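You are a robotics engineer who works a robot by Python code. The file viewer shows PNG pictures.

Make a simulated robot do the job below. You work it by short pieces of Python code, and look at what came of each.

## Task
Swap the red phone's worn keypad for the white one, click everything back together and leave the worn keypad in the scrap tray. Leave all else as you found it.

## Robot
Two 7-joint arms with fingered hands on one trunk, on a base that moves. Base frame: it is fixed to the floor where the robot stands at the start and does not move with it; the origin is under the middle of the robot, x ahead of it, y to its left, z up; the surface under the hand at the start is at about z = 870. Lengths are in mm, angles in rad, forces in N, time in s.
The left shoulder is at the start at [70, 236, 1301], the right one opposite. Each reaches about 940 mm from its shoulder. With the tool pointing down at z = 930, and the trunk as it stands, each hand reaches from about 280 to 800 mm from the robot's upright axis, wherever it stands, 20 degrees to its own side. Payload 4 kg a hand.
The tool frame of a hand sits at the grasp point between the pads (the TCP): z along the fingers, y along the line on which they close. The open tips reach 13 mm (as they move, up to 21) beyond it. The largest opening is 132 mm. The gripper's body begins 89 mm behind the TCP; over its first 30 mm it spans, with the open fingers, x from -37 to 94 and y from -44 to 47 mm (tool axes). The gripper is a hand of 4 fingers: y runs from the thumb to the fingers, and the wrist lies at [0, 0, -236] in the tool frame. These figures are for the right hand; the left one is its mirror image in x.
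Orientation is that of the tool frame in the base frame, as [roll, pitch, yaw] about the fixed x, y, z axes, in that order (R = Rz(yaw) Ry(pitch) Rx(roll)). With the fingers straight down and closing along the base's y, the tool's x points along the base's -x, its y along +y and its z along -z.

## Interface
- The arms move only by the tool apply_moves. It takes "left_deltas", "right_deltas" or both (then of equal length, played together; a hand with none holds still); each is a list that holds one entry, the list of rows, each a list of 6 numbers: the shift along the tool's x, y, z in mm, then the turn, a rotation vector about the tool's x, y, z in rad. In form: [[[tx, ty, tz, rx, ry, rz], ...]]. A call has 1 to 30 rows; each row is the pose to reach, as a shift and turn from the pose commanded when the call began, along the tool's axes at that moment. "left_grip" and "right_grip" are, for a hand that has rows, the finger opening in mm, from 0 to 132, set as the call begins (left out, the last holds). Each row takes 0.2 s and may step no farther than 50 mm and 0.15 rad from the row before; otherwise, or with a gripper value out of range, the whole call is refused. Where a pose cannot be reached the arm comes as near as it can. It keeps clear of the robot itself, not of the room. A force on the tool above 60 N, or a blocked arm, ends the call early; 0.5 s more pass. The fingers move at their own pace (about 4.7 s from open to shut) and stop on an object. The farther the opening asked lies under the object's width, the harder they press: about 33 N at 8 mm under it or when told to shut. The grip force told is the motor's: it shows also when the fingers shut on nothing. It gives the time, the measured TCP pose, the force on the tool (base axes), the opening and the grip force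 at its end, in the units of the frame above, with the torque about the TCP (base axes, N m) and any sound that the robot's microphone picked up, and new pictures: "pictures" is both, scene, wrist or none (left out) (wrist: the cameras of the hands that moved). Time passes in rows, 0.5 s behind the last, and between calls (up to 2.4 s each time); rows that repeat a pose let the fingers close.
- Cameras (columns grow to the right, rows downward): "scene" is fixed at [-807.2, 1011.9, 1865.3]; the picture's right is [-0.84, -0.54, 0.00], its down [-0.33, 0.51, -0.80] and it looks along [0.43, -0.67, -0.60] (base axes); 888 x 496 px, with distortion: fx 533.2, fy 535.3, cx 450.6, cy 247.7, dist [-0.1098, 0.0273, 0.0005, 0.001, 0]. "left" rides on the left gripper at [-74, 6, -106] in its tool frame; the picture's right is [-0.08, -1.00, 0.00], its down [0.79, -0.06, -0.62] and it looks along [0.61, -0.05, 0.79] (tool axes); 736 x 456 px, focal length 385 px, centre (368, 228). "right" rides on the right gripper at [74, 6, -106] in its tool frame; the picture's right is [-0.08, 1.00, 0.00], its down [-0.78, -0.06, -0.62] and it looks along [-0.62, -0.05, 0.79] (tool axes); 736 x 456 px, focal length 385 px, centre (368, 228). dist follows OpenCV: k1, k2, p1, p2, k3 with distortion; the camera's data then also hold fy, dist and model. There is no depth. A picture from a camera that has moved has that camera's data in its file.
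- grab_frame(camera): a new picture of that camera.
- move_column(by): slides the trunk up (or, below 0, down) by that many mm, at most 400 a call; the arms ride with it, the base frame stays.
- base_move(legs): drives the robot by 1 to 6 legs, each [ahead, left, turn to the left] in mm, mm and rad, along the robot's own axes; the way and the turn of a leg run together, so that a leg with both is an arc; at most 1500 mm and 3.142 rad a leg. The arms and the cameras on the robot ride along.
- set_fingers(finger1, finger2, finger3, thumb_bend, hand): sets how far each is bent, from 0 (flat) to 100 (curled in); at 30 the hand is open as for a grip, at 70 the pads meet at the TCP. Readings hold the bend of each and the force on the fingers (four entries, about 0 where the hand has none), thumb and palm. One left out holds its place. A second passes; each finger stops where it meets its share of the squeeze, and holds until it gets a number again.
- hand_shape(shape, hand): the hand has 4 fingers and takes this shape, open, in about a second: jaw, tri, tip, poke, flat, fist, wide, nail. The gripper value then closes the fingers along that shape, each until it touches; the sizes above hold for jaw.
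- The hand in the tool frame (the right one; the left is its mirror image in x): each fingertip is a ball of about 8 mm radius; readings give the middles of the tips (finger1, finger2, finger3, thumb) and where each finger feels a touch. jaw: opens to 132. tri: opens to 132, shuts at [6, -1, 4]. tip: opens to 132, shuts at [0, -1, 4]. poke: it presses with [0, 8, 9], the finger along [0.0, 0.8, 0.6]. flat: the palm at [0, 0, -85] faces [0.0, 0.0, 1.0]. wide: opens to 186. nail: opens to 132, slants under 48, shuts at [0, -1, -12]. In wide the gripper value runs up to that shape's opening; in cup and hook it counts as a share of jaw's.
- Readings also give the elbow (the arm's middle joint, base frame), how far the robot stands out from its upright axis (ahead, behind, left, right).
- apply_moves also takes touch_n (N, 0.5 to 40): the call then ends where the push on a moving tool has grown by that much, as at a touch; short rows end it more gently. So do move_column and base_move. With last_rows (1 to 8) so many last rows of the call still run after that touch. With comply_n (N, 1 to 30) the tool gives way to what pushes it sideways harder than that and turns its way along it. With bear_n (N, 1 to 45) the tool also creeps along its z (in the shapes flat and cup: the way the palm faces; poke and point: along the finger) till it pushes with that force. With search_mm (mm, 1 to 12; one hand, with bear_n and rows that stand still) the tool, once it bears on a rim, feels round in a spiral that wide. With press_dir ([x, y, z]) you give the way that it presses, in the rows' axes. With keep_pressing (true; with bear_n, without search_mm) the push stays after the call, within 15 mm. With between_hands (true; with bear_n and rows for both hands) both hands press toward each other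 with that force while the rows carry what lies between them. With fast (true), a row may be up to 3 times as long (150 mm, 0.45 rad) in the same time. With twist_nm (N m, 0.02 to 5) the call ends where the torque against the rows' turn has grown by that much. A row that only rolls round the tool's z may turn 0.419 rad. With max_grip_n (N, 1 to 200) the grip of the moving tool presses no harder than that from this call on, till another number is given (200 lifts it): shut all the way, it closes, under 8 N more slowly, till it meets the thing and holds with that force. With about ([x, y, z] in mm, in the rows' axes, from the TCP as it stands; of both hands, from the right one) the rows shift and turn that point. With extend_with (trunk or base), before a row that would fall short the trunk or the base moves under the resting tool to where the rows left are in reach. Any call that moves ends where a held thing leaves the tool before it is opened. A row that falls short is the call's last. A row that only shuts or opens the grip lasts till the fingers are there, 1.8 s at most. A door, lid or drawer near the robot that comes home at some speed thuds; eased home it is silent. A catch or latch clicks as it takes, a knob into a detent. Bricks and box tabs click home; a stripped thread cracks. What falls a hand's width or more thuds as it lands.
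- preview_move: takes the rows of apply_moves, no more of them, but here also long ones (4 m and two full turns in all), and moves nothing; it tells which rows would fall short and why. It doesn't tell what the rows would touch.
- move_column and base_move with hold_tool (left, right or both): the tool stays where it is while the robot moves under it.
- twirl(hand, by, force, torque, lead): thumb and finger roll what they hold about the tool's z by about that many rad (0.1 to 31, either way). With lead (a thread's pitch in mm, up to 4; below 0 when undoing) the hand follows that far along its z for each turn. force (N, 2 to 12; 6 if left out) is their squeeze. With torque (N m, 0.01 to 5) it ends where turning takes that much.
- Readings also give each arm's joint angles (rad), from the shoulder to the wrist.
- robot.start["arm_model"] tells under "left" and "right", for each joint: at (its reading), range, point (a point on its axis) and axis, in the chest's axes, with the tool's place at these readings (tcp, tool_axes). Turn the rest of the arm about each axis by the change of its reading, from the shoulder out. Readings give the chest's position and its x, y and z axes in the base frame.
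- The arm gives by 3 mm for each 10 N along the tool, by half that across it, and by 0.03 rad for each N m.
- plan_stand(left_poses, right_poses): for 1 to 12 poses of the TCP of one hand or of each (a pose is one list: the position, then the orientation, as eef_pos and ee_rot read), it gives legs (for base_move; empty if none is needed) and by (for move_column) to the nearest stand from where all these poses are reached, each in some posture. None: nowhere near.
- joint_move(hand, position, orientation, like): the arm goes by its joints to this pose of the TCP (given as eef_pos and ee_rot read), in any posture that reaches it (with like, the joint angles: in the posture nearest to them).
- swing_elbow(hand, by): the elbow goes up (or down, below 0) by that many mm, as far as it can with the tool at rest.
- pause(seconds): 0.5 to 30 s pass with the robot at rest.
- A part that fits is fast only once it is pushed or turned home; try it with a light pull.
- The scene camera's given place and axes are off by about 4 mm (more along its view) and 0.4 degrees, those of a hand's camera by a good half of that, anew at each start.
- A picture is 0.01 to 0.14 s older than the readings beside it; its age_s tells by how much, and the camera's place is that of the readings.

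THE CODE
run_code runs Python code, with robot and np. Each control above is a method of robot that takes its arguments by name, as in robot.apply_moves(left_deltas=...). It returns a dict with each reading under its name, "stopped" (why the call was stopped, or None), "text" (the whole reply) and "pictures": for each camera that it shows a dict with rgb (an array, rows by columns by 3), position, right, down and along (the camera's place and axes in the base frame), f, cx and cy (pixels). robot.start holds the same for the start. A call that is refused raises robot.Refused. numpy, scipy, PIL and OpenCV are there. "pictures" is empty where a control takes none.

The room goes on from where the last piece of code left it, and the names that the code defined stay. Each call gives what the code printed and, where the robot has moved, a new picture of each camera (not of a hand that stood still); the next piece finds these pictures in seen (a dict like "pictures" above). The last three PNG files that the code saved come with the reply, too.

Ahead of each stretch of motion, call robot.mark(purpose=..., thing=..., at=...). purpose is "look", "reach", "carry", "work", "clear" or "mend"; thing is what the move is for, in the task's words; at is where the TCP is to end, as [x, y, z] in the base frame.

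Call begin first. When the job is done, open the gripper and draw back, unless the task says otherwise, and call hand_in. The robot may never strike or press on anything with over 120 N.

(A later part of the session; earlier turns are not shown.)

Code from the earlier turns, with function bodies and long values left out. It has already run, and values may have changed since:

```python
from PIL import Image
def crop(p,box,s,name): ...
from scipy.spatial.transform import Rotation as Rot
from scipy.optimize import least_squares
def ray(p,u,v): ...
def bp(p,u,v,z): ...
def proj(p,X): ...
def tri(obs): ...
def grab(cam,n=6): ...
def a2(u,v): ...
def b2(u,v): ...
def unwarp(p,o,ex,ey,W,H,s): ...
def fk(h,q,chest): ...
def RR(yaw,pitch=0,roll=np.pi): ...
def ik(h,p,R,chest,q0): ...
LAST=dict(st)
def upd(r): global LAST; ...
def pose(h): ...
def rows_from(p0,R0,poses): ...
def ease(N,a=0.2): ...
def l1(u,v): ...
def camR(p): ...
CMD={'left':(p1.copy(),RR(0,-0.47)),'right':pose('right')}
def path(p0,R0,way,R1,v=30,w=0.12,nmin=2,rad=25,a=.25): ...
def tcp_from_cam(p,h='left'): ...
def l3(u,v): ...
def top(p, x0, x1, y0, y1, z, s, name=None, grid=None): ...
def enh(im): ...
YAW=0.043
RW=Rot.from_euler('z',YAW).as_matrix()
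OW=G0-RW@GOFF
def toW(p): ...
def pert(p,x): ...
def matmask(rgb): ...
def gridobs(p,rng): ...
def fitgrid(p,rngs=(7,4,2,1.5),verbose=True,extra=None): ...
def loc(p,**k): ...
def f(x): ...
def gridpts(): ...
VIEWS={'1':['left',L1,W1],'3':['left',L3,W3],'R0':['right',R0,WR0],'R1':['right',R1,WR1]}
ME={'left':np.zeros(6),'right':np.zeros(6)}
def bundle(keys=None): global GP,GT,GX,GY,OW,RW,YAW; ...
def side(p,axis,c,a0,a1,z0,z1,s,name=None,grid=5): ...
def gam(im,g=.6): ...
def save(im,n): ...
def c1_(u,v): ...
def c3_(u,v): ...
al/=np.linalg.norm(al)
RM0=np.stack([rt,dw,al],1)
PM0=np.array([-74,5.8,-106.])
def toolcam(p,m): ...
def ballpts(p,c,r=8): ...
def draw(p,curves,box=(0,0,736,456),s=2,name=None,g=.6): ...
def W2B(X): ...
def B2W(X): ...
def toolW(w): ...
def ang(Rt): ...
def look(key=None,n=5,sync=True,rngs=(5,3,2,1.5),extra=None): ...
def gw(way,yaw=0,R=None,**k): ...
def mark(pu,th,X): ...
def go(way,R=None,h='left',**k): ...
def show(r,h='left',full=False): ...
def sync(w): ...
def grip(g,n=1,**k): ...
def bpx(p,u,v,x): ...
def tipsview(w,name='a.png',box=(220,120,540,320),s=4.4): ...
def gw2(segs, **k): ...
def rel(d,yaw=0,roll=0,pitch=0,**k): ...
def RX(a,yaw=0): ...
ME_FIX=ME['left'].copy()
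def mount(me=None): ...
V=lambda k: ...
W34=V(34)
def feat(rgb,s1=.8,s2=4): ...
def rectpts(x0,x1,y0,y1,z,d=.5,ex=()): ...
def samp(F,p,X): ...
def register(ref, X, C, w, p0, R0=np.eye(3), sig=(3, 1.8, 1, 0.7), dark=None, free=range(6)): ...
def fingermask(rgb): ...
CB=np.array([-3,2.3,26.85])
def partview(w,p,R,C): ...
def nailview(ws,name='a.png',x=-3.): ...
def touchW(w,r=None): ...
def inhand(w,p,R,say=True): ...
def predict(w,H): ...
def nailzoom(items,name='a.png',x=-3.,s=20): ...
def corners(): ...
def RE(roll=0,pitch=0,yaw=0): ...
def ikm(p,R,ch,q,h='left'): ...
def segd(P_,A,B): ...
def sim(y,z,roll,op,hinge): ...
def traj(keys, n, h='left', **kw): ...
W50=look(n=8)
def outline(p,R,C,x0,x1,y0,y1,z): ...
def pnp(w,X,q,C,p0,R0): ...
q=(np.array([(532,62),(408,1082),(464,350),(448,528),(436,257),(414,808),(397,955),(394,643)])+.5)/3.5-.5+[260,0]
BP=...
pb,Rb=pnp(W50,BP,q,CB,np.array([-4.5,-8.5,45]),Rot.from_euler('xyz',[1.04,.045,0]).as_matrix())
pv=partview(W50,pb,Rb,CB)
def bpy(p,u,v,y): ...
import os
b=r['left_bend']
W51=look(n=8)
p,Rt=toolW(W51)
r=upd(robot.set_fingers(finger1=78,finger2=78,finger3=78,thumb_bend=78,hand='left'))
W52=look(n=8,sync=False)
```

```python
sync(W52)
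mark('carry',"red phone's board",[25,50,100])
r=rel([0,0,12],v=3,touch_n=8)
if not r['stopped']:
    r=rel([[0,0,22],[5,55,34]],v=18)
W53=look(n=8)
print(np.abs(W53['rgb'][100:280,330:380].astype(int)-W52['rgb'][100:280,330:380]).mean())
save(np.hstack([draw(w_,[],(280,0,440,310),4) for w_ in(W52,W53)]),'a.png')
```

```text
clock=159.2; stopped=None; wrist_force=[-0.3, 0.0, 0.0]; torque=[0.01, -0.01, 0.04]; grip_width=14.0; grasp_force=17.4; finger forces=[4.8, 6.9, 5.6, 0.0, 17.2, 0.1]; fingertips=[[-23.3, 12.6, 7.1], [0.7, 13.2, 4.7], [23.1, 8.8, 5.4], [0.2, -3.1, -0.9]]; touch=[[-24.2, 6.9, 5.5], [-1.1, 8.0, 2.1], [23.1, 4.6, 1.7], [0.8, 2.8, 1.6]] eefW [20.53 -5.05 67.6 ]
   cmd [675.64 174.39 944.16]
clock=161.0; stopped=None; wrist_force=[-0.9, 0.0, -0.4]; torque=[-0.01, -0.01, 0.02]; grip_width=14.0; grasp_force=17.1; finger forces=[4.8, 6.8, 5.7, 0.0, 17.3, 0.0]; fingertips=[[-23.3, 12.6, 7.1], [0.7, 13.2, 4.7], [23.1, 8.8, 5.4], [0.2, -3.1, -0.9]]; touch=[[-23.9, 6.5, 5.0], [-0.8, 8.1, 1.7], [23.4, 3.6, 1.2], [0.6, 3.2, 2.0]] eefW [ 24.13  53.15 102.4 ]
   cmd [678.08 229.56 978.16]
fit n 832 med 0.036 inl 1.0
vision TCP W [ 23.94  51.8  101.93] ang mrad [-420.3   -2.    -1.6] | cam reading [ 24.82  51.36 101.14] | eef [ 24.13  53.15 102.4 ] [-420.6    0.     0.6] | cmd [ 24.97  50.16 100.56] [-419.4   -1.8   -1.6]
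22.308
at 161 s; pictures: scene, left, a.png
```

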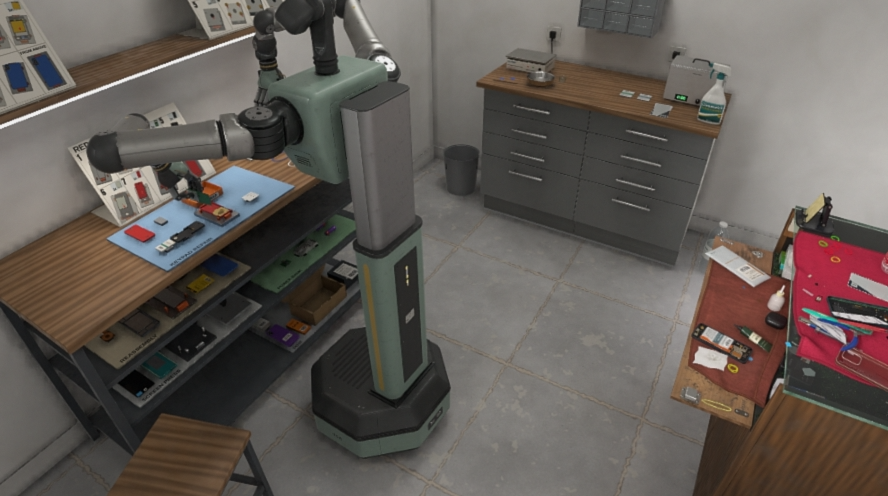

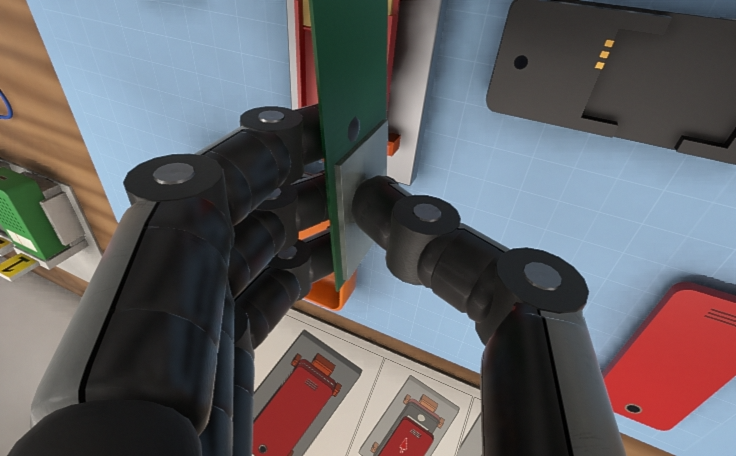

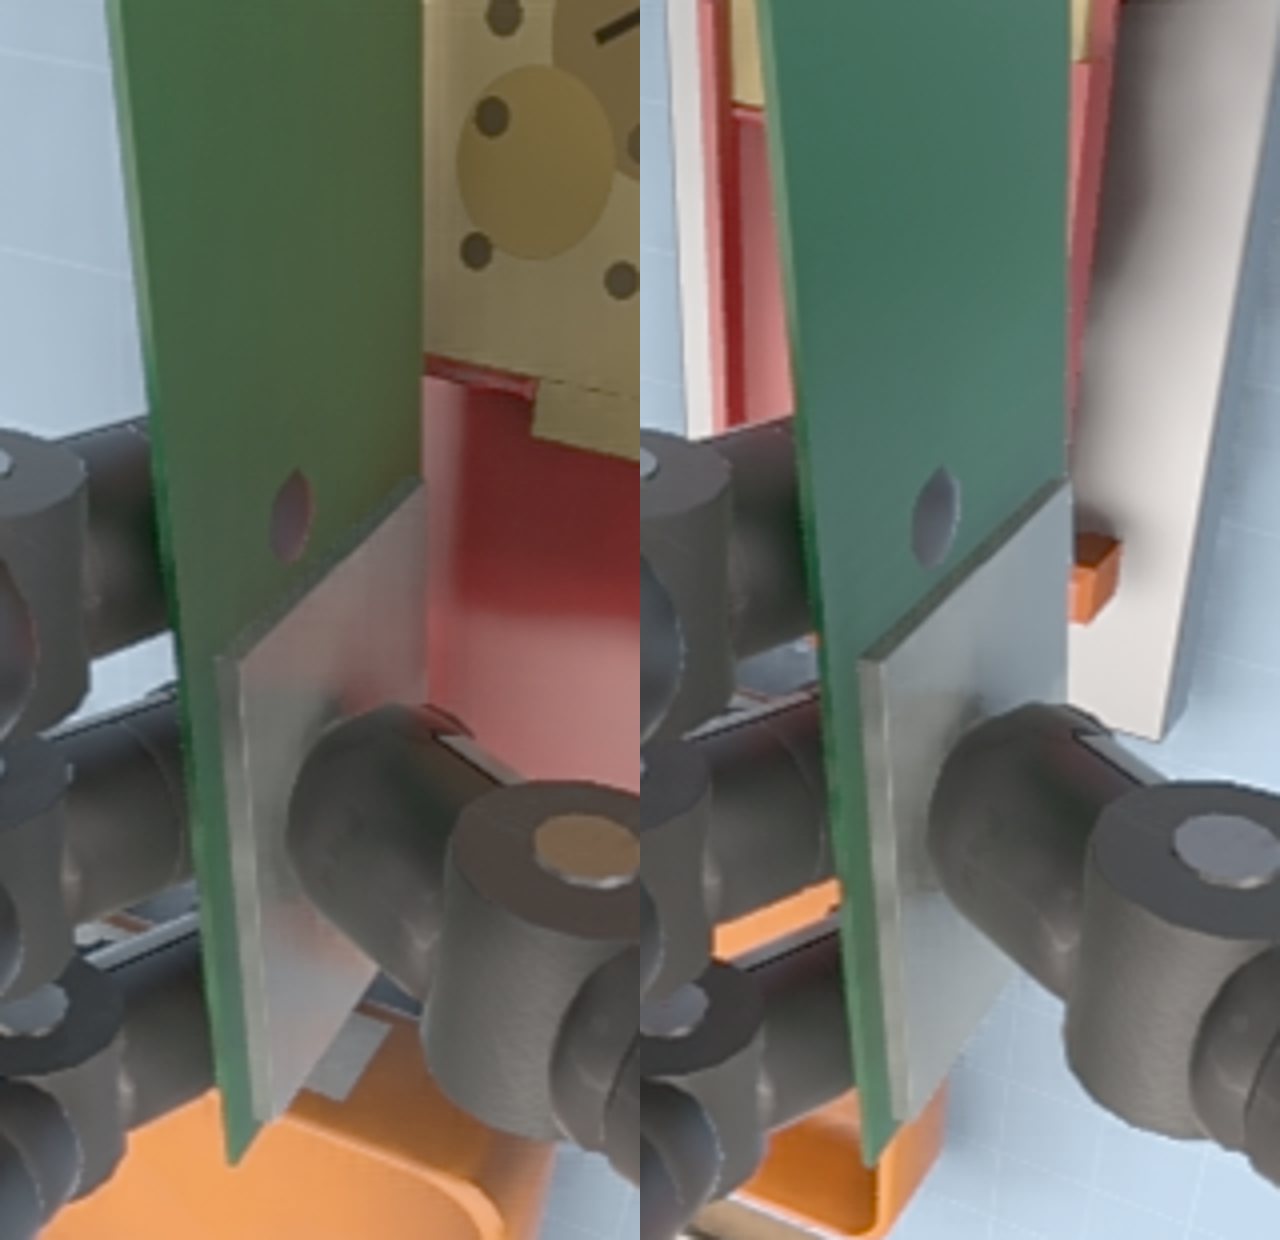

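```python
robot.mark(purpose='reach',thing='worn keypad',at=[671,11,1138])
r=upd(robot.base_move(legs=[[0,0,.33]]));show(r);show(r,'right');print(r['robot x, y, heading'],r['chest position'],r['chest axes'],r['right_ee_rot'],r['right_joint angles'])
CMD['right']=pose('right');CMD['left']=pose('left')
W54=look(n=8,rngs=(8,5,3,2,1.5))
B=grab('right');w=toW(B);w['cx']=367.5;w['cy']=227.5;Rc=camR(w);w0=pert(w,np.r_[Rc@ME['right'][:3],Rc@ME['right'][3:]]);w=fitgrid(w0,(7,5,3,2,1.5));print(w['position']-w0['position'],Rot.from_matrix(camR(w)@camR(w0).T).as_rotvec()*1e3)
RB2,WR2=B,w
```

```text
clock=162.5; stopped=None; wrist_force=[-0.3, -0.3, 0.4]; torque=[0.01, 0.03, -0.02]; grip_width=14.0; grasp_force=17.6; finger forces=[4.8, 6.6, 5.7, 0.0, 17.3, 0.0]; fingertips=[[-23.3, 12.6, 7.1], [0.7, 13.2, 4.7], [23.1, 8.8, 5.4], [0.2, -3.1, -0.9]]; touch=[[-24.6, 7.0, 4.8], [0.2, 7.5, 1.9], [22.9, 4.4, 1.9], [1.5, 2.7, 1.5]] eefW [-69.08 208.14 101.8 ]
clock=162.5; stopped=None; wrist_force=[-0.4, -0.6, -0.7]; torque=[-0.01, 0.02, -0.01]; grip_width=131.9; grasp_force=0.1; finger forces=[0.0, 0.0, 0.1, 0.0, 0.0, 0.0]; fingertips=[[23.7, 73.7, 5.3], [0.1, 74.7, 5.0], [-22.1, 73.8, 4.9], [0.1, -74.9, 4.3]] eefW [   7.68 -169.63  259.1 ]
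   EXTRA {'left_touch': [[-24.6, 7.0, 4.8], [0.2, 7.5, 1.9], [22.9, 4.4, 1.9], [1.5, 2.7, 1.5]]}
[163.3, -0.3, 0.323] [167.4, 0.9, 1303.3] [[0.9479, 0.3186, -0.0037], [-0.3186, 0.9479, 0.0001], [0.0036, 0.0011, 1.0]] [-3.14, -0.004, -2.821] [2.142, 0.581, -1.85, 1.929, -1.45, 0.457, 1.309]
fit n 295 med 0.038 inl 1.0
vision TCP W [-69.36 207.55 101.99] ang mrad [-419.    -1.9  323.8] | cam reading [-68.57 207.56 102.69] | eef [-69.08 208.14 101.8 ] [-419.6   -2.   323.6] | cmd [-69.08 208.14 101.8 ] [-419.6   -2.   323.6]
fit n 1063 med 0.057 inl 1.0
[-0.89  1.91  0.73] [ 0.35 -1.08 -0.4 ]
at 163 s; pictures: scene, right, left
```

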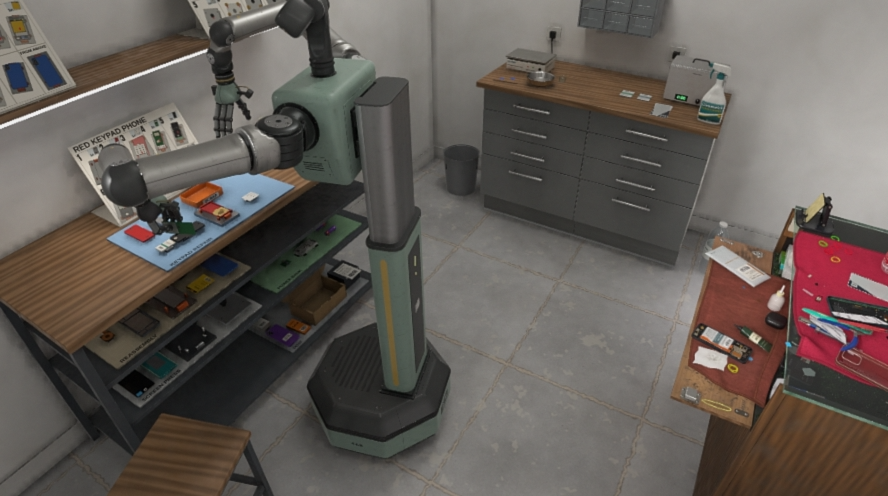

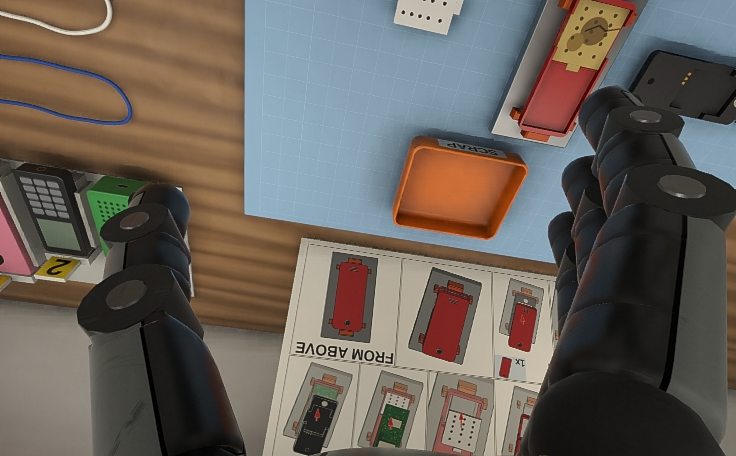

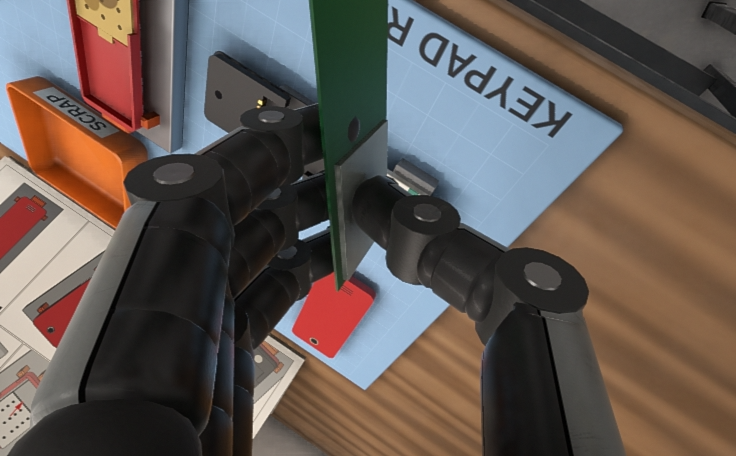

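```python
H='right'
VIEWS['R2']=['right',RB2,WR2]
alr=al*[-1,1,1];rtr=np.cross(alr,[0,0,1.]);rtr/=np.linalg.norm(rtr)
RMS={'left':RM0,'right':np.stack([rtr,np.cross(alr,rtr),alr],1)};PMS={'left':PM0,'right':PM0*[-1,1,1]}
MEF={'left':ME_FIX.copy(),'right':ME['right'].copy()}
def mount(me=None,h=None):
    h=h or H;me=MEF[h] if me is None else me
    return PMS[h]+RMS[h]@me[:3],RMS[h]@Rot.from_rotvec(me[3:]).as_matrix()
def toolW(w):
    pm,Rm=mount(h=w.get('hand','left'));Rt=camR(w)@Rm.T;return w['position']-Rt@pm,Rt
def look(key=None,n=6,sync=True,rngs=(6,4,2,1.5),h=None):
    h=h or H
    B=grab(h,n);w=toW(B);w['cx']=367.5;w['cy']=227.5;w['hand']=h;Rc=camR(w)
    w=pert(w,np.r_[Rc@ME[h][:3],Rc@ME[h][3:]]);w0=w
    w=fitgrid(w,rngs);p,Rt=toolW(w)
    print('vision TCP W',p,'ang mrad',ang(Rt),'| cam reading',toolW(w0)[0],'| eef',B2W(pose(h)[0]),ang(RW.T@pose(h)[1]),'| cmd',B2W(CMD[h][0]),ang(RW.T@CMD[h][1]))
    if sync: CMD[h]=(W2B(p),RW@Rt)
    w['tips']=LAST[h+'_fingertips']
    if key: VIEWS[key]=[h,B,w]
    return w
def sync(w):
    p,Rt=toolW(w);CMD[w.get('hand','left')]=(W2B(p),RW@Rt)
_show=show
def show(r,h=None,full=False):
    h=h or H;o='left' if h=='right' else 'right'
    r=dict(r);t=r.pop(o+'_touch',None);r['text']='\n'.join(l for l in r['text'].split('\n') if not l.startswith(o+'_touch'));_show(r,h,full)
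    if t: print('   other hand forces',r[o+'_finger forces'])
def grip(g,n=1,**k):
    r=upd(robot.apply_moves(**{H+'_deltas':[[[0]*6]*n],H+'_grip':g},**k));show(r);return r
def gw(way,yaw=0,R=None,**k):
    if np.ndim(way)==1: way=[way]
    return go([W2B(x) for x in way],RW@(RR(yaw) if R is None else R),H,**k)
def rel(d,yaw=0,roll=0,pitch=0,**k):
    p,R=CMD[H];d=np.atleast_2d(np.array(d,float))
    return go([p+RW@x for x in d],RW@Rot.from_euler('xyz',[roll,pitch,yaw]).as_matrix()@RW.T@R,H,**k)
def gw2(segs,**k):
    p0,R0=CMD[H];p,R=p0,R0;ps=[]
    for way,yaw,v in segs:
        if np.ndim(way)==1: way=[way]
        R1=RW@(RR(yaw) if np.ndim(yaw)==0 else yaw)
        ps+=path(p,R,[W2B(x) for x in way],R1,v,.145,1,25,.2);p,R=ps[-1]
    ps+=[ps[-1]]*k.pop('hold',1);assert len(ps)<=30,len(ps)
    if 'grip' in k:k[H+'_grip']=k.pop('grip')
    a={H+'_deltas':[rows_from(p0,R0,ps)]}
    t=robot.preview_move(**a)['text']
    if 'every row is in reach' not in t: raise RuntimeError(t)
    r=upd(robot.apply_moves(**a,**k));show(r)
    CMD[H]=pose(H) if r['stopped'] else ps[-1]
    if any('out of reach' in x for x in r): CMD[H]=pose(H); raise RuntimeError('short')
    return r
def touchW(w,r):
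    p,Rt=toolW(w);t=r.get(w.get('hand','left')+'_touch')
    if t: print('touch W',[None if x is None else p+Rt@np.array(x) for x in t])
mark('reach','worn keypad',[-31,2,60])
r=upd(robot.hand_shape(shape='nail',hand='right'))
CMD['right']=pose('right')
gw2([([[-25,-30,130],[-31,2,60]],0,30)],grip=46)
K1=look('K1');print(LAST['right_joint angles'])
save(gam(top(K1,-70,65,-32,37,25.4,8,grid=10),.7),'b.png');tipsview(K1)
```

```text
clock=169.6; stopped=None; wrist_force=[0.3, 0.4, 0.0]; torque=[0.0, 0.0, 0.03]; grip_width=47.5; grasp_force=0.1; finger forces=[0.0, 0.0, 0.1, 0.1, 0.1, 0.0]; fingertips=[[22.6, 99.9, -10.1], [-0.2, 31.4, -11.4], [-23.5, 99.4, -10.4], [-0.4, -32.9, -12.0]] eefW [-31.44   1.17  61.8 ]
   other hand forces [4.8, 6.7, 5.8, 0.1, 17.3, 0.0]
fit n 267 med 0.031 inl 1.0
vision TCP W [-33.4   -1.    60.64] ang mrad [-3.2  0.7  1.4] | cam reading [-31.82   1.24  61.28] | eef [-31.44   1.17  61.8 ] [-3.6  1.   3.6] | cmd [-31.   2.  60.] [-0.  0. -0.]
[1.962, -0.033, -2.255, 1.665, -0.848, 0.326, -1.183]
at 170 s; pictures: scene, right, b.png, a.png
```

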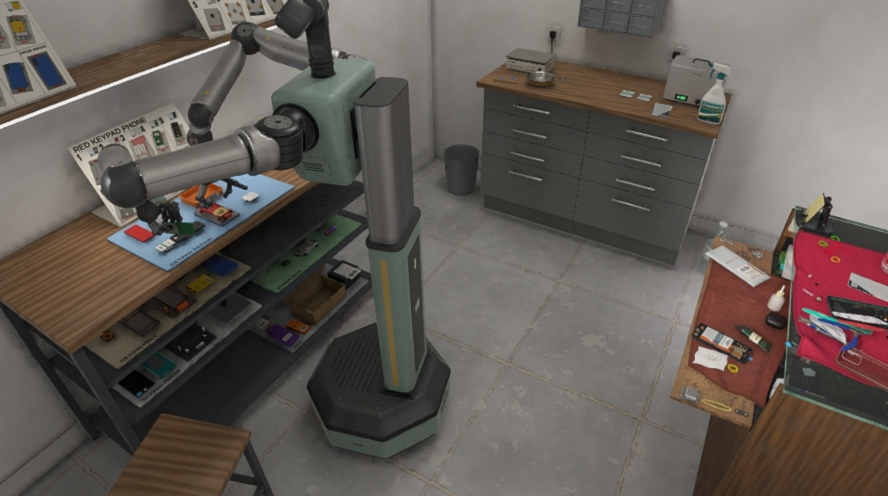

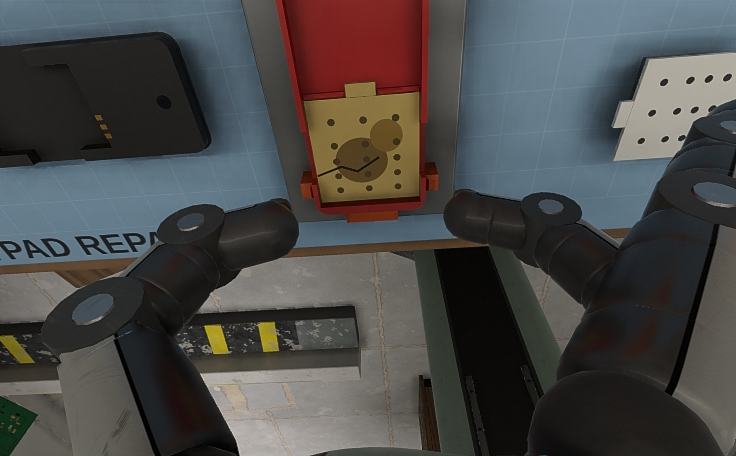

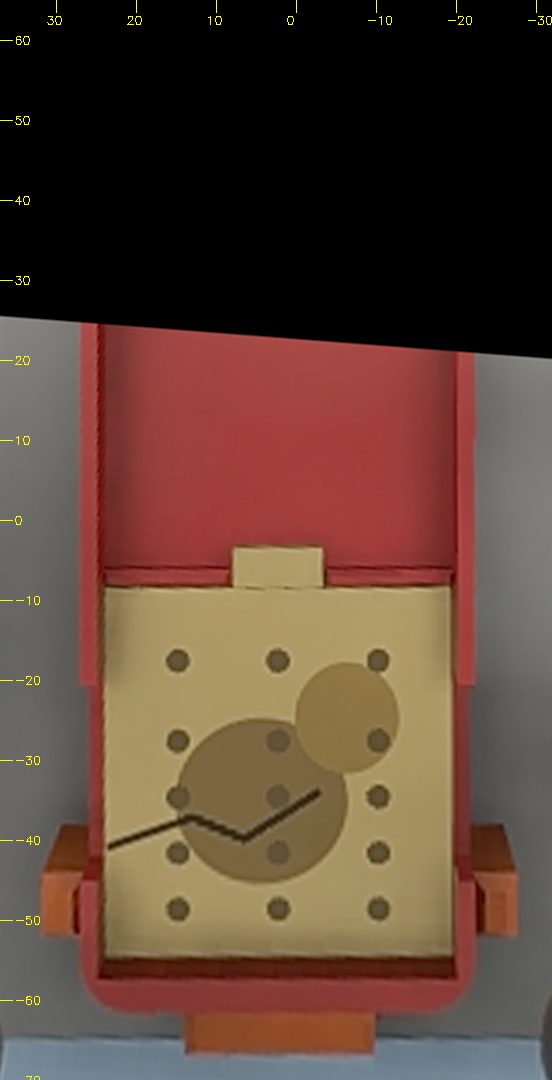

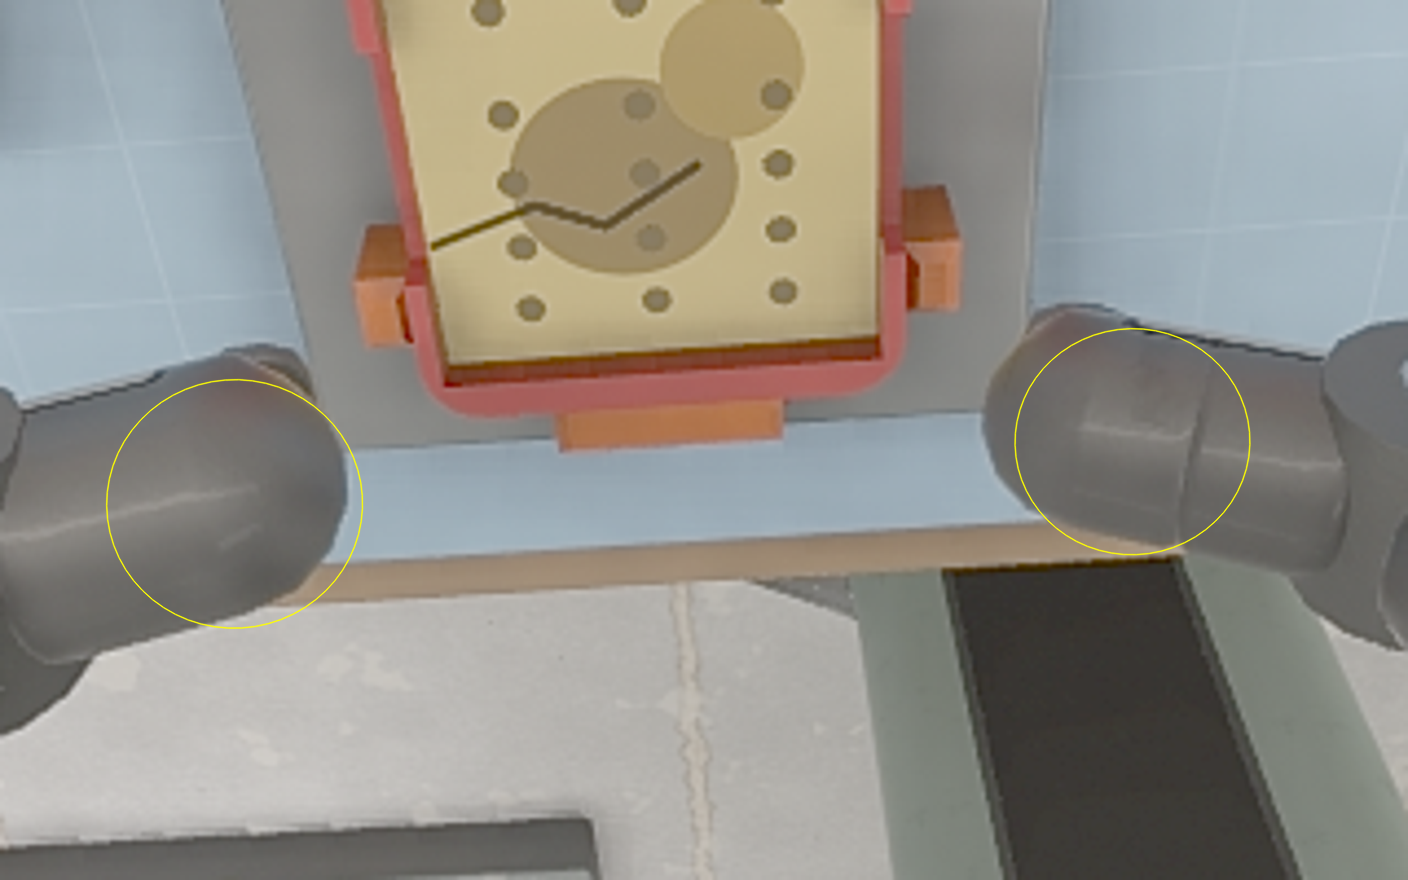

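```python
print(ME,MEF,OW,YAW)
w=V('K1')
tipsview(w,'a.png')
save(np.array(Image.fromarray(gam(w['rgb'],.7)).resize((1472,912),Image.BICUBIC)),'b.png')
S=robot.grab_frame(camera='scene')
S=S['pictures']['scene'] if 'pictures' in S else S
crop(S,(250,100,650,350),3.5,'c.png')
```

```text
{'left': array([-0.64,  0.33,  2.12, -0.  , -0.  , -0.  ]), 'right': array([-2.51,  0.58, -1.32, -0.  , -0.  , -0.  ])} {'left': array([-0.35,  0.46,  2.3 , -0.  , -0.  , -0.  ]), 'right': array([-2.51,  0.58, -1.32, -0.  , -0.  , -0.  ])} [655.46 178.29 877.6 ] 0.04641815705713488
at 170 s; pictures: a.png, b.png, c.png
```

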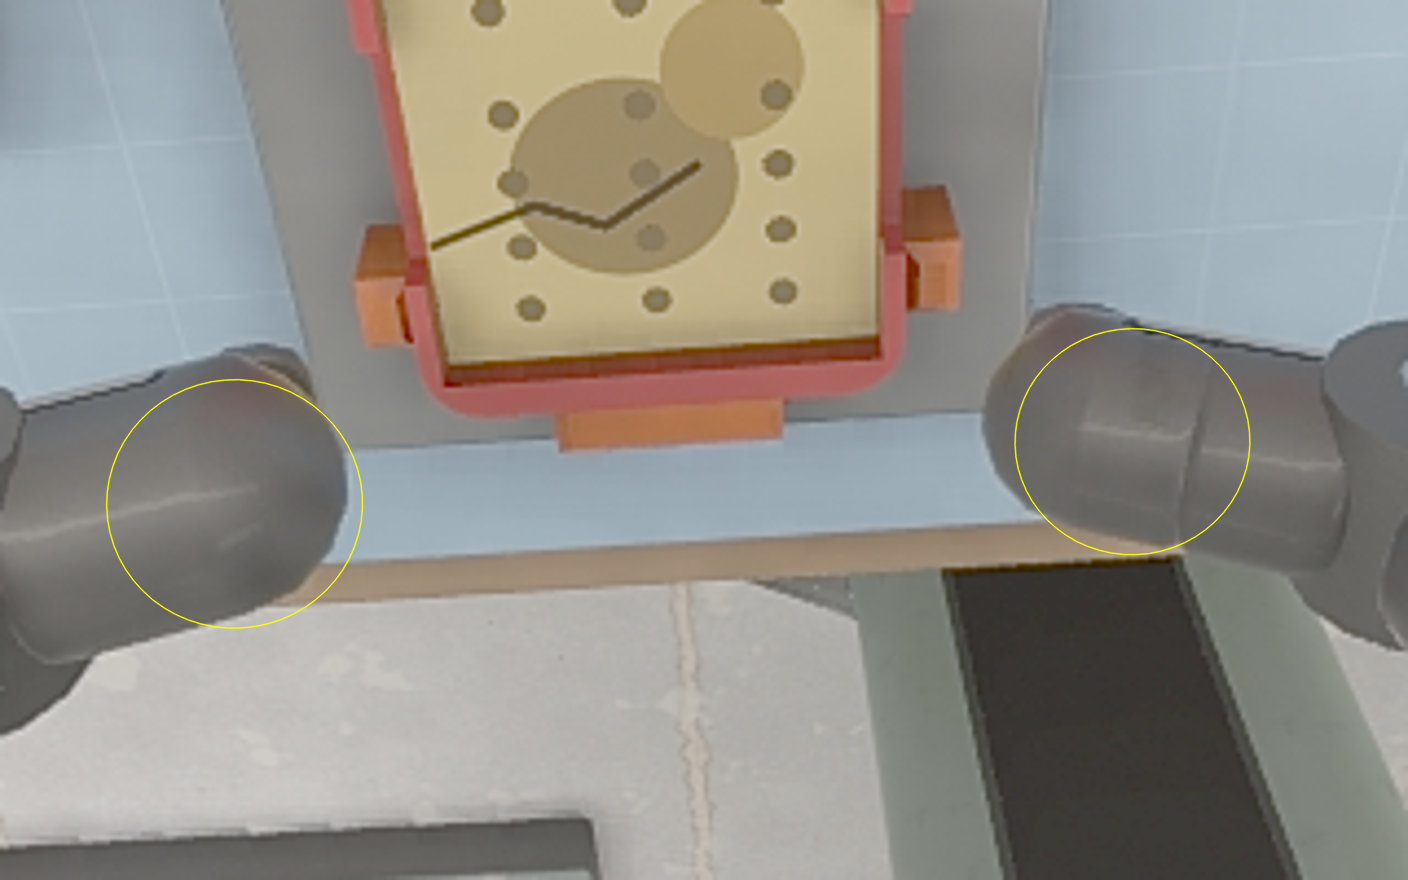

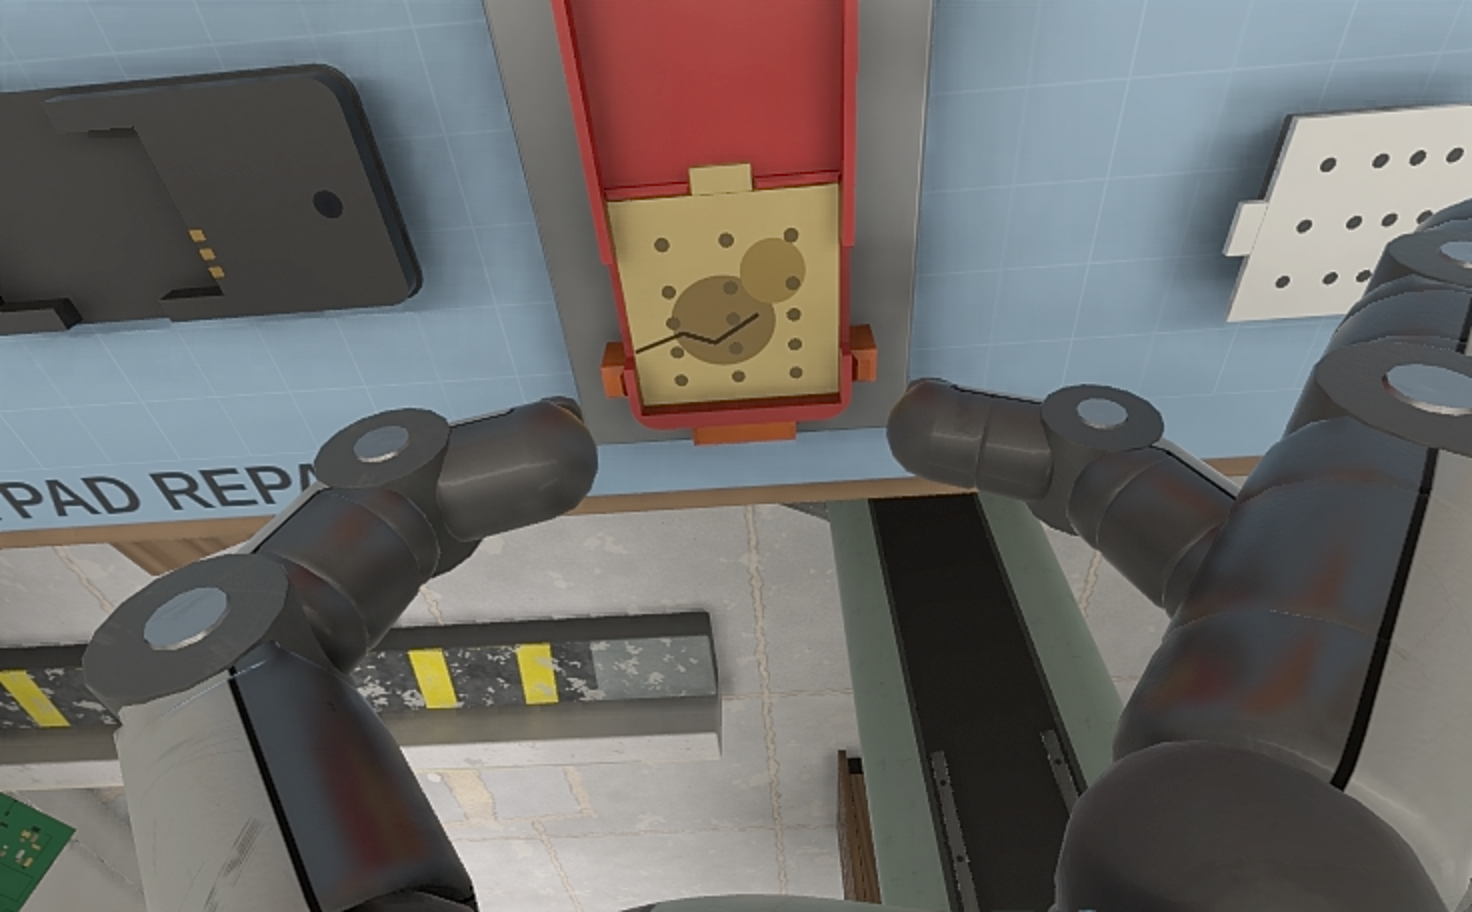

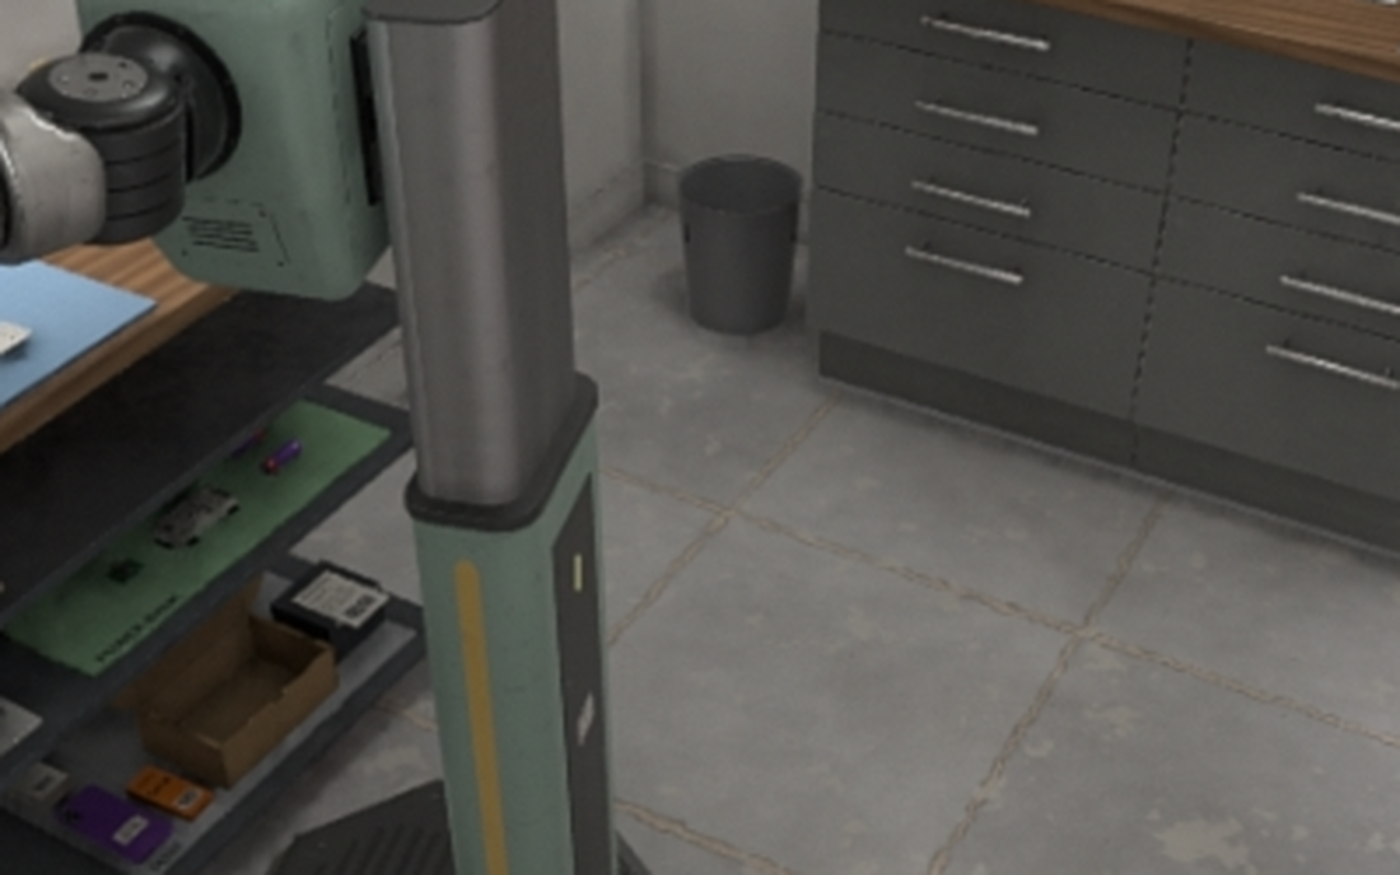

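```python
np.set_printoptions(precision=3,suppress=True)
print({h:(m[:3],m[3:]*1e3) for h,m in MEF.items()})
for k in ['R0','R1','R2','K1','30','31','32','33','34','35']:
    h,B,p=VIEWS[k];Rb=Rot.from_matrix(camR(B)).as_matrix()
    print(k,h,Rb.T@(RW@p['position']+OW-B['position']),Rot.from_matrix(Rb.T@RW@camR(p)).as_rotvec()*1e3,p['position'],p.get('tips'))
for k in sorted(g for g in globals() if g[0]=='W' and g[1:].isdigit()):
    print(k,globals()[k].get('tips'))
```

```text
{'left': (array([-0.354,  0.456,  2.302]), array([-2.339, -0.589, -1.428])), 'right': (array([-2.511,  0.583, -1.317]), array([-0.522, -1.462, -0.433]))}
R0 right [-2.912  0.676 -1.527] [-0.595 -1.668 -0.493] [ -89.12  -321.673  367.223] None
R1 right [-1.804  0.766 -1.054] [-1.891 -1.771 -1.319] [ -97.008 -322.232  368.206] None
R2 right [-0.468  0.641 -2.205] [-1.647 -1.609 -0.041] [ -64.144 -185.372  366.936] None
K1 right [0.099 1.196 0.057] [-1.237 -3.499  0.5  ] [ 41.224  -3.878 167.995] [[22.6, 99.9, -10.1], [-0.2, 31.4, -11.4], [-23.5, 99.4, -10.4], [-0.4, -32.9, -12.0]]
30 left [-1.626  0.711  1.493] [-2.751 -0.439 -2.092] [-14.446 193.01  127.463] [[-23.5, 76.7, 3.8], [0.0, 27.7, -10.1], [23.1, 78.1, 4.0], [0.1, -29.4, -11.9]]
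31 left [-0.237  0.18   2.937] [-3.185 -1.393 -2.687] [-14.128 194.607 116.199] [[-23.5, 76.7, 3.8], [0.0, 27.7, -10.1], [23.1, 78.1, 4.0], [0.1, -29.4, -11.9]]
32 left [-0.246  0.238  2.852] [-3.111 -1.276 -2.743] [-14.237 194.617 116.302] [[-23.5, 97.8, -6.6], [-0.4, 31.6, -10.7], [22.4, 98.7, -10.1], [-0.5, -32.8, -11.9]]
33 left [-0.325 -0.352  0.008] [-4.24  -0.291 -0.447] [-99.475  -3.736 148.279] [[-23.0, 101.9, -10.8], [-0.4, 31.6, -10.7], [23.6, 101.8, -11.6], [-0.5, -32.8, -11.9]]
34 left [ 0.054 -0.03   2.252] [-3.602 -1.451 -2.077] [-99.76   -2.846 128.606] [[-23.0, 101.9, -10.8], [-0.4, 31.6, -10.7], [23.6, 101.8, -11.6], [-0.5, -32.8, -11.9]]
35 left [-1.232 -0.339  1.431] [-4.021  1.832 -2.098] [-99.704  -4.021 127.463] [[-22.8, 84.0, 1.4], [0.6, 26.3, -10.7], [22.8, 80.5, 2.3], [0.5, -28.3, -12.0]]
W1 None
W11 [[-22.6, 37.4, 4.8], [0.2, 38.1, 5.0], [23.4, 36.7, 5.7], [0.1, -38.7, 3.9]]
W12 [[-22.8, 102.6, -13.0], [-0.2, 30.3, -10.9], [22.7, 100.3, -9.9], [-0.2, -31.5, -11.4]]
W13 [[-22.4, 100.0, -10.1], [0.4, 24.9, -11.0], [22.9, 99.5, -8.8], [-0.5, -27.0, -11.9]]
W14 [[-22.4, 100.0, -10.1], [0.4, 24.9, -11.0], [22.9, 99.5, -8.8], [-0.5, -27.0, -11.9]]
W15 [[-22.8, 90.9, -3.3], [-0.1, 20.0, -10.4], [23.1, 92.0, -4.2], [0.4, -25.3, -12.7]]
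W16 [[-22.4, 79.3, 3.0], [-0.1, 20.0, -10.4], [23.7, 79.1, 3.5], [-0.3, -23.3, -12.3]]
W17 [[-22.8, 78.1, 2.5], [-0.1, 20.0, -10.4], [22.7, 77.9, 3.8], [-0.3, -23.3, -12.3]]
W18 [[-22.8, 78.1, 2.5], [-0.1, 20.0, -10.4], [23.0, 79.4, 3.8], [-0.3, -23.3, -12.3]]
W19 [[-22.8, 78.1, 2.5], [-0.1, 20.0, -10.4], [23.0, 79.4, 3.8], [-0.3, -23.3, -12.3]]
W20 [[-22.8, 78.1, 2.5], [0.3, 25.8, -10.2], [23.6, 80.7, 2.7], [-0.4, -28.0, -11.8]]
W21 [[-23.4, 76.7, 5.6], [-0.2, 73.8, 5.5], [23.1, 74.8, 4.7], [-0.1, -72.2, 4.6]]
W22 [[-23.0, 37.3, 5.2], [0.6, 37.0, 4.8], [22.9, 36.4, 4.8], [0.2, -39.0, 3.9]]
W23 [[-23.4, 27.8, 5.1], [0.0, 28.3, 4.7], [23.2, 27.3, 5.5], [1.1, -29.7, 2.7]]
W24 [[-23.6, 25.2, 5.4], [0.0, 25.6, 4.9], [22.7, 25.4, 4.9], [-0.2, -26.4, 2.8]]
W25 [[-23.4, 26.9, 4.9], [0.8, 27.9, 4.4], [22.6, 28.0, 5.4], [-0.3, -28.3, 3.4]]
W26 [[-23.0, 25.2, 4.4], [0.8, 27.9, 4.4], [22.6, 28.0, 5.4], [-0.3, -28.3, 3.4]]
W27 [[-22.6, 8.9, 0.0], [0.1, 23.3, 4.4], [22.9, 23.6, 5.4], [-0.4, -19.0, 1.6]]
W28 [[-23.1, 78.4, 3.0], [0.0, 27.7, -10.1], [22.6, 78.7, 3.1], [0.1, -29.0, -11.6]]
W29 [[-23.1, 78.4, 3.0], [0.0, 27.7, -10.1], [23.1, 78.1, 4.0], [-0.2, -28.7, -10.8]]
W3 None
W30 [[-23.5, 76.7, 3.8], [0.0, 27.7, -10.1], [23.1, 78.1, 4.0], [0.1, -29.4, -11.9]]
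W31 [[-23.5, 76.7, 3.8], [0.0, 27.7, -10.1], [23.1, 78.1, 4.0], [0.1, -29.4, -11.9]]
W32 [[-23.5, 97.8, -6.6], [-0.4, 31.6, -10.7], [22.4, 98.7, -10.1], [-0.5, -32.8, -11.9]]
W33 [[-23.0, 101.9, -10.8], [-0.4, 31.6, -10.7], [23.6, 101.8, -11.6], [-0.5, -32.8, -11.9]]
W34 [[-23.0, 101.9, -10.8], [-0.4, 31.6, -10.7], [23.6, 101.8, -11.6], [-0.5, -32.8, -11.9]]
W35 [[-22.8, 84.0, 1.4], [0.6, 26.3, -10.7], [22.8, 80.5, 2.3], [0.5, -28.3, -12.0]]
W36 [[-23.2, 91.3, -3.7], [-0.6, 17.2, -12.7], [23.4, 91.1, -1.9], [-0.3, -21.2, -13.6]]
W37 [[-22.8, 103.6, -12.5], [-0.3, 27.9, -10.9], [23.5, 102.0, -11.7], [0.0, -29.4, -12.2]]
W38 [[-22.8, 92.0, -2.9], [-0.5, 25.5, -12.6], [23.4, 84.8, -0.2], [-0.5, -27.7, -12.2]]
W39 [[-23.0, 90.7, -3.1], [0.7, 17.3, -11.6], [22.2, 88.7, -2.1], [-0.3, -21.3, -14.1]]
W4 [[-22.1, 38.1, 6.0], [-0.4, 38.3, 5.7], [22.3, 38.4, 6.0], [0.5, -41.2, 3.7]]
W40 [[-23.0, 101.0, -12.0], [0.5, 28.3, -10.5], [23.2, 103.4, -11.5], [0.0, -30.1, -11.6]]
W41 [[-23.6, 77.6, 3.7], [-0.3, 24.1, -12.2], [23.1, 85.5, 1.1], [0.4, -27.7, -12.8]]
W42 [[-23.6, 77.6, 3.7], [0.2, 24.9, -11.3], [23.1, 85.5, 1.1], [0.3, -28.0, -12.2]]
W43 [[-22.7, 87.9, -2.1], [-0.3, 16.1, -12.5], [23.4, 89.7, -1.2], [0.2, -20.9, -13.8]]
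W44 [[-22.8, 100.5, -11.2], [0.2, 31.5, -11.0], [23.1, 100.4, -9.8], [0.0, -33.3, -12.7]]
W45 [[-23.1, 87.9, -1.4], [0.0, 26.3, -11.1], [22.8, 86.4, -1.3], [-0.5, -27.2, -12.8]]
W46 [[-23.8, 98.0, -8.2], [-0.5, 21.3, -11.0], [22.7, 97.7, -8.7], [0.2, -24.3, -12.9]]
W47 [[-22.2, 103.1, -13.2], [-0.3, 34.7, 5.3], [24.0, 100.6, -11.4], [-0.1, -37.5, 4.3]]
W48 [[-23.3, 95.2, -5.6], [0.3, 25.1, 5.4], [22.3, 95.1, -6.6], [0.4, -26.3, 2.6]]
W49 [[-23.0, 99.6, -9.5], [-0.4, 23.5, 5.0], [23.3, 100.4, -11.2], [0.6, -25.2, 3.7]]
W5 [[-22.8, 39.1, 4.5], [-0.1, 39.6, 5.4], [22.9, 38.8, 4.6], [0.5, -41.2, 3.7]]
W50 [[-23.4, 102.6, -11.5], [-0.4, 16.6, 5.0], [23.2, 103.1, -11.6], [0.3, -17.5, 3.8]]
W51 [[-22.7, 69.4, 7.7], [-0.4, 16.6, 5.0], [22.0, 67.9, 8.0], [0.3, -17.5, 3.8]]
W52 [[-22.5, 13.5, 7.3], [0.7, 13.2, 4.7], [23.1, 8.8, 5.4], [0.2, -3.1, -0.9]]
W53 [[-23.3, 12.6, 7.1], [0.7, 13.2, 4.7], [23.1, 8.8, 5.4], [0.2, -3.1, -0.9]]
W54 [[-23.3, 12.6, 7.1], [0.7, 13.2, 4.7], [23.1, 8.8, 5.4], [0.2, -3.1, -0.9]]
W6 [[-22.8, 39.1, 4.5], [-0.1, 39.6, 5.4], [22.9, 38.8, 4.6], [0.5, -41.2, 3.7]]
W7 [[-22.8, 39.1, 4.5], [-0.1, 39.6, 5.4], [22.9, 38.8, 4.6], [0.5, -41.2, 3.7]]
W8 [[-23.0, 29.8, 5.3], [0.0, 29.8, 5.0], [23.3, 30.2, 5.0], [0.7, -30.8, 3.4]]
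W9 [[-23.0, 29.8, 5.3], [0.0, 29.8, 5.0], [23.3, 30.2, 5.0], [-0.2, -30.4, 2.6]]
at 170 s; pictures: none, as the robot has not moved
```

```python
def fplane(w,h,me=None,xx=8,s=7):
    tc=toolcam(w,mount(me,h));x=-xx if h=='left' else xx
    return unwarp(tc,np.array([x,100,5.]),np.array([0,-1.,0]),np.array([0,0,-1.]),200,65,s).copy()
me=np.array([-1.2,.9,-1.1,-1.3e-3,-2.2e-3,-.3e-3])
A=fplane(W34,'left');B=fplane(V('K1'),'right',me)
save(np.vstack([gam(A,.5),gam(B,.5)]),'a.png')
print(PMS,RMS)
```

```text
{'left': array([ -74. ,    5.8, -106. ]), 'right': array([  74. ,    5.8, -106. ])} {'left': array([[-0.078,  0.785,  0.615],
       [-0.997, -0.061, -0.048],
       [ 0.   , -0.617,  0.787]]), 'right': array([[-0.078, -0.785, -0.615],
       [ 0.997, -0.061, -0.048],
       [ 0.   , -0.617,  0.787]])}
at 170 s; pictures: a.png
```

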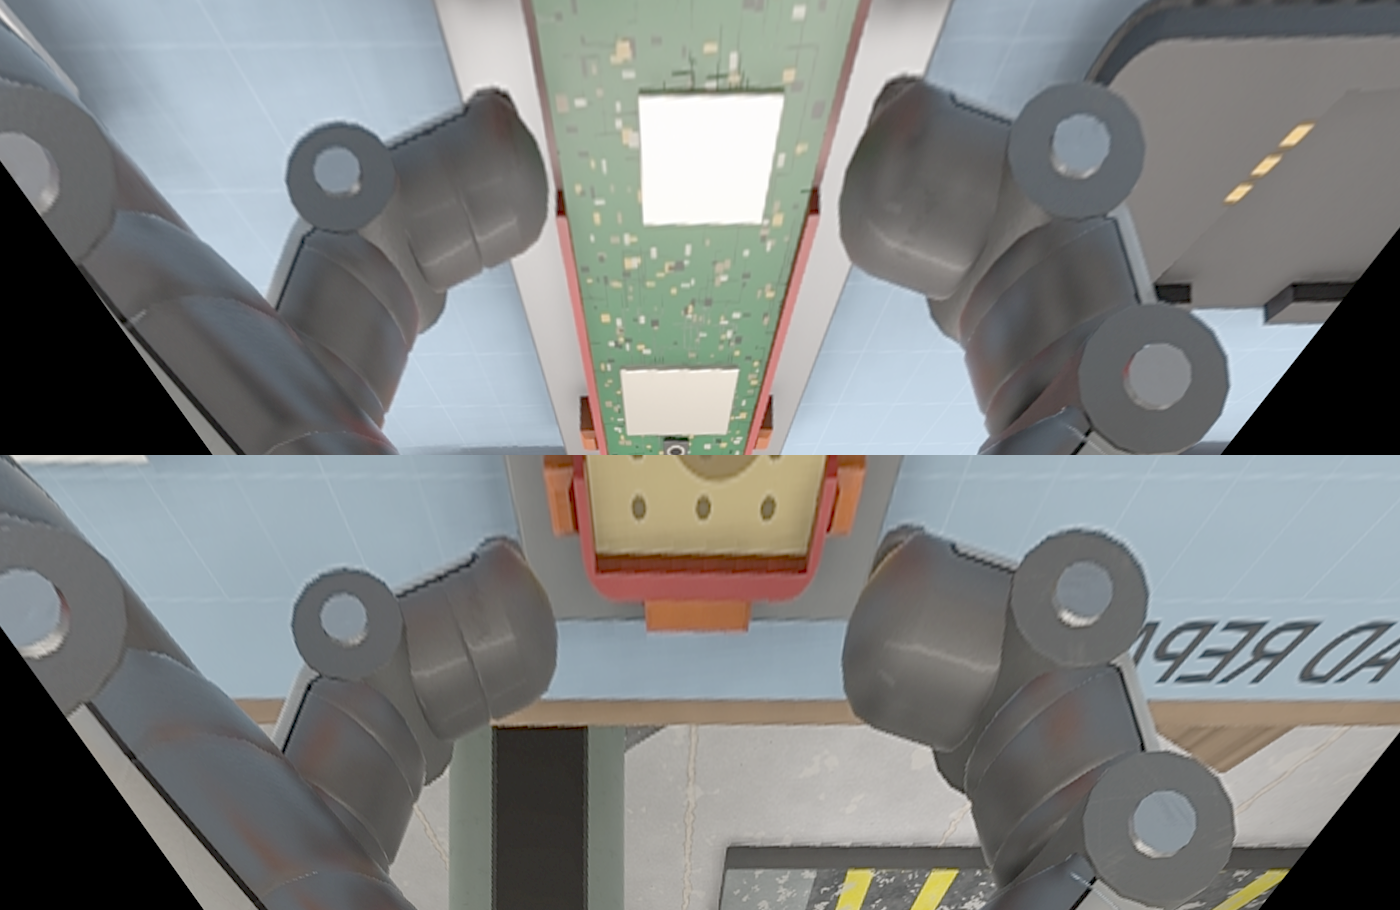

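```python
L=np.array([[340,177],[1077,150],[1154,379],[492,87],[908,75]]);Rr=np.array([[346,168],[1080,143],[1160,373],[500,82],[911,70]])
P3=lambda a:np.c_[np.full(len(a),8.),100-a[:,0]/7,5-a[:,1]/7]
w=V('K1');q=proj(toolcam(w,mount(me,'right')),P3(Rr))
def f(t):
    m=np.r_[t,me[3:]];return np.r_[(proj(toolcam(w,mount(m,'right')),P3(L))-q).ravel()/.6,(t-me[:3])/1.0]
s=least_squares(f,me[:3]);print(s.x,s.fun.round(1))
MEF['right']=np.r_[s.x,me[3:]];ME['right']=MEF['right'].copy()
K1=look('K1')
a=top(K1,-70,20,-40,45,25.4,9,grid=5);b=top(W53,-70,20,-40,45,25.4,9,grid=5)
save(np.hstack([a,b]),'a.png')
a=top(K1,-70,10,-170,-90,13,9,grid=5);b=top(V('R2'),-70,10,-170,-90,13,9,grid=5)
save(np.hstack([a,b]),'b.png')
tipsview(K1,'c.png')
```

```text
[-0.371  1.415 -2.071] [ 0.4  1.3 -1.8  0.4  1.5 -0.7  1.2 -0.6 -1.6 -0.4  0.8  0.5 -1. ]
fit n 268 med 0.032 inl 1.0
vision TCP W [-32.975   1.017  59.47 ] ang mrad [-3.8 -0.   2. ] | cam reading [-31.822   1.241  61.284] | eef [-31.442   1.168  61.801] [-3.6  1.   3.6] | cmd [-33.405  -1.001  60.642] [-3.2  0.7  1.4]
at 170 s; pictures: a.png, b.png, c.png
```

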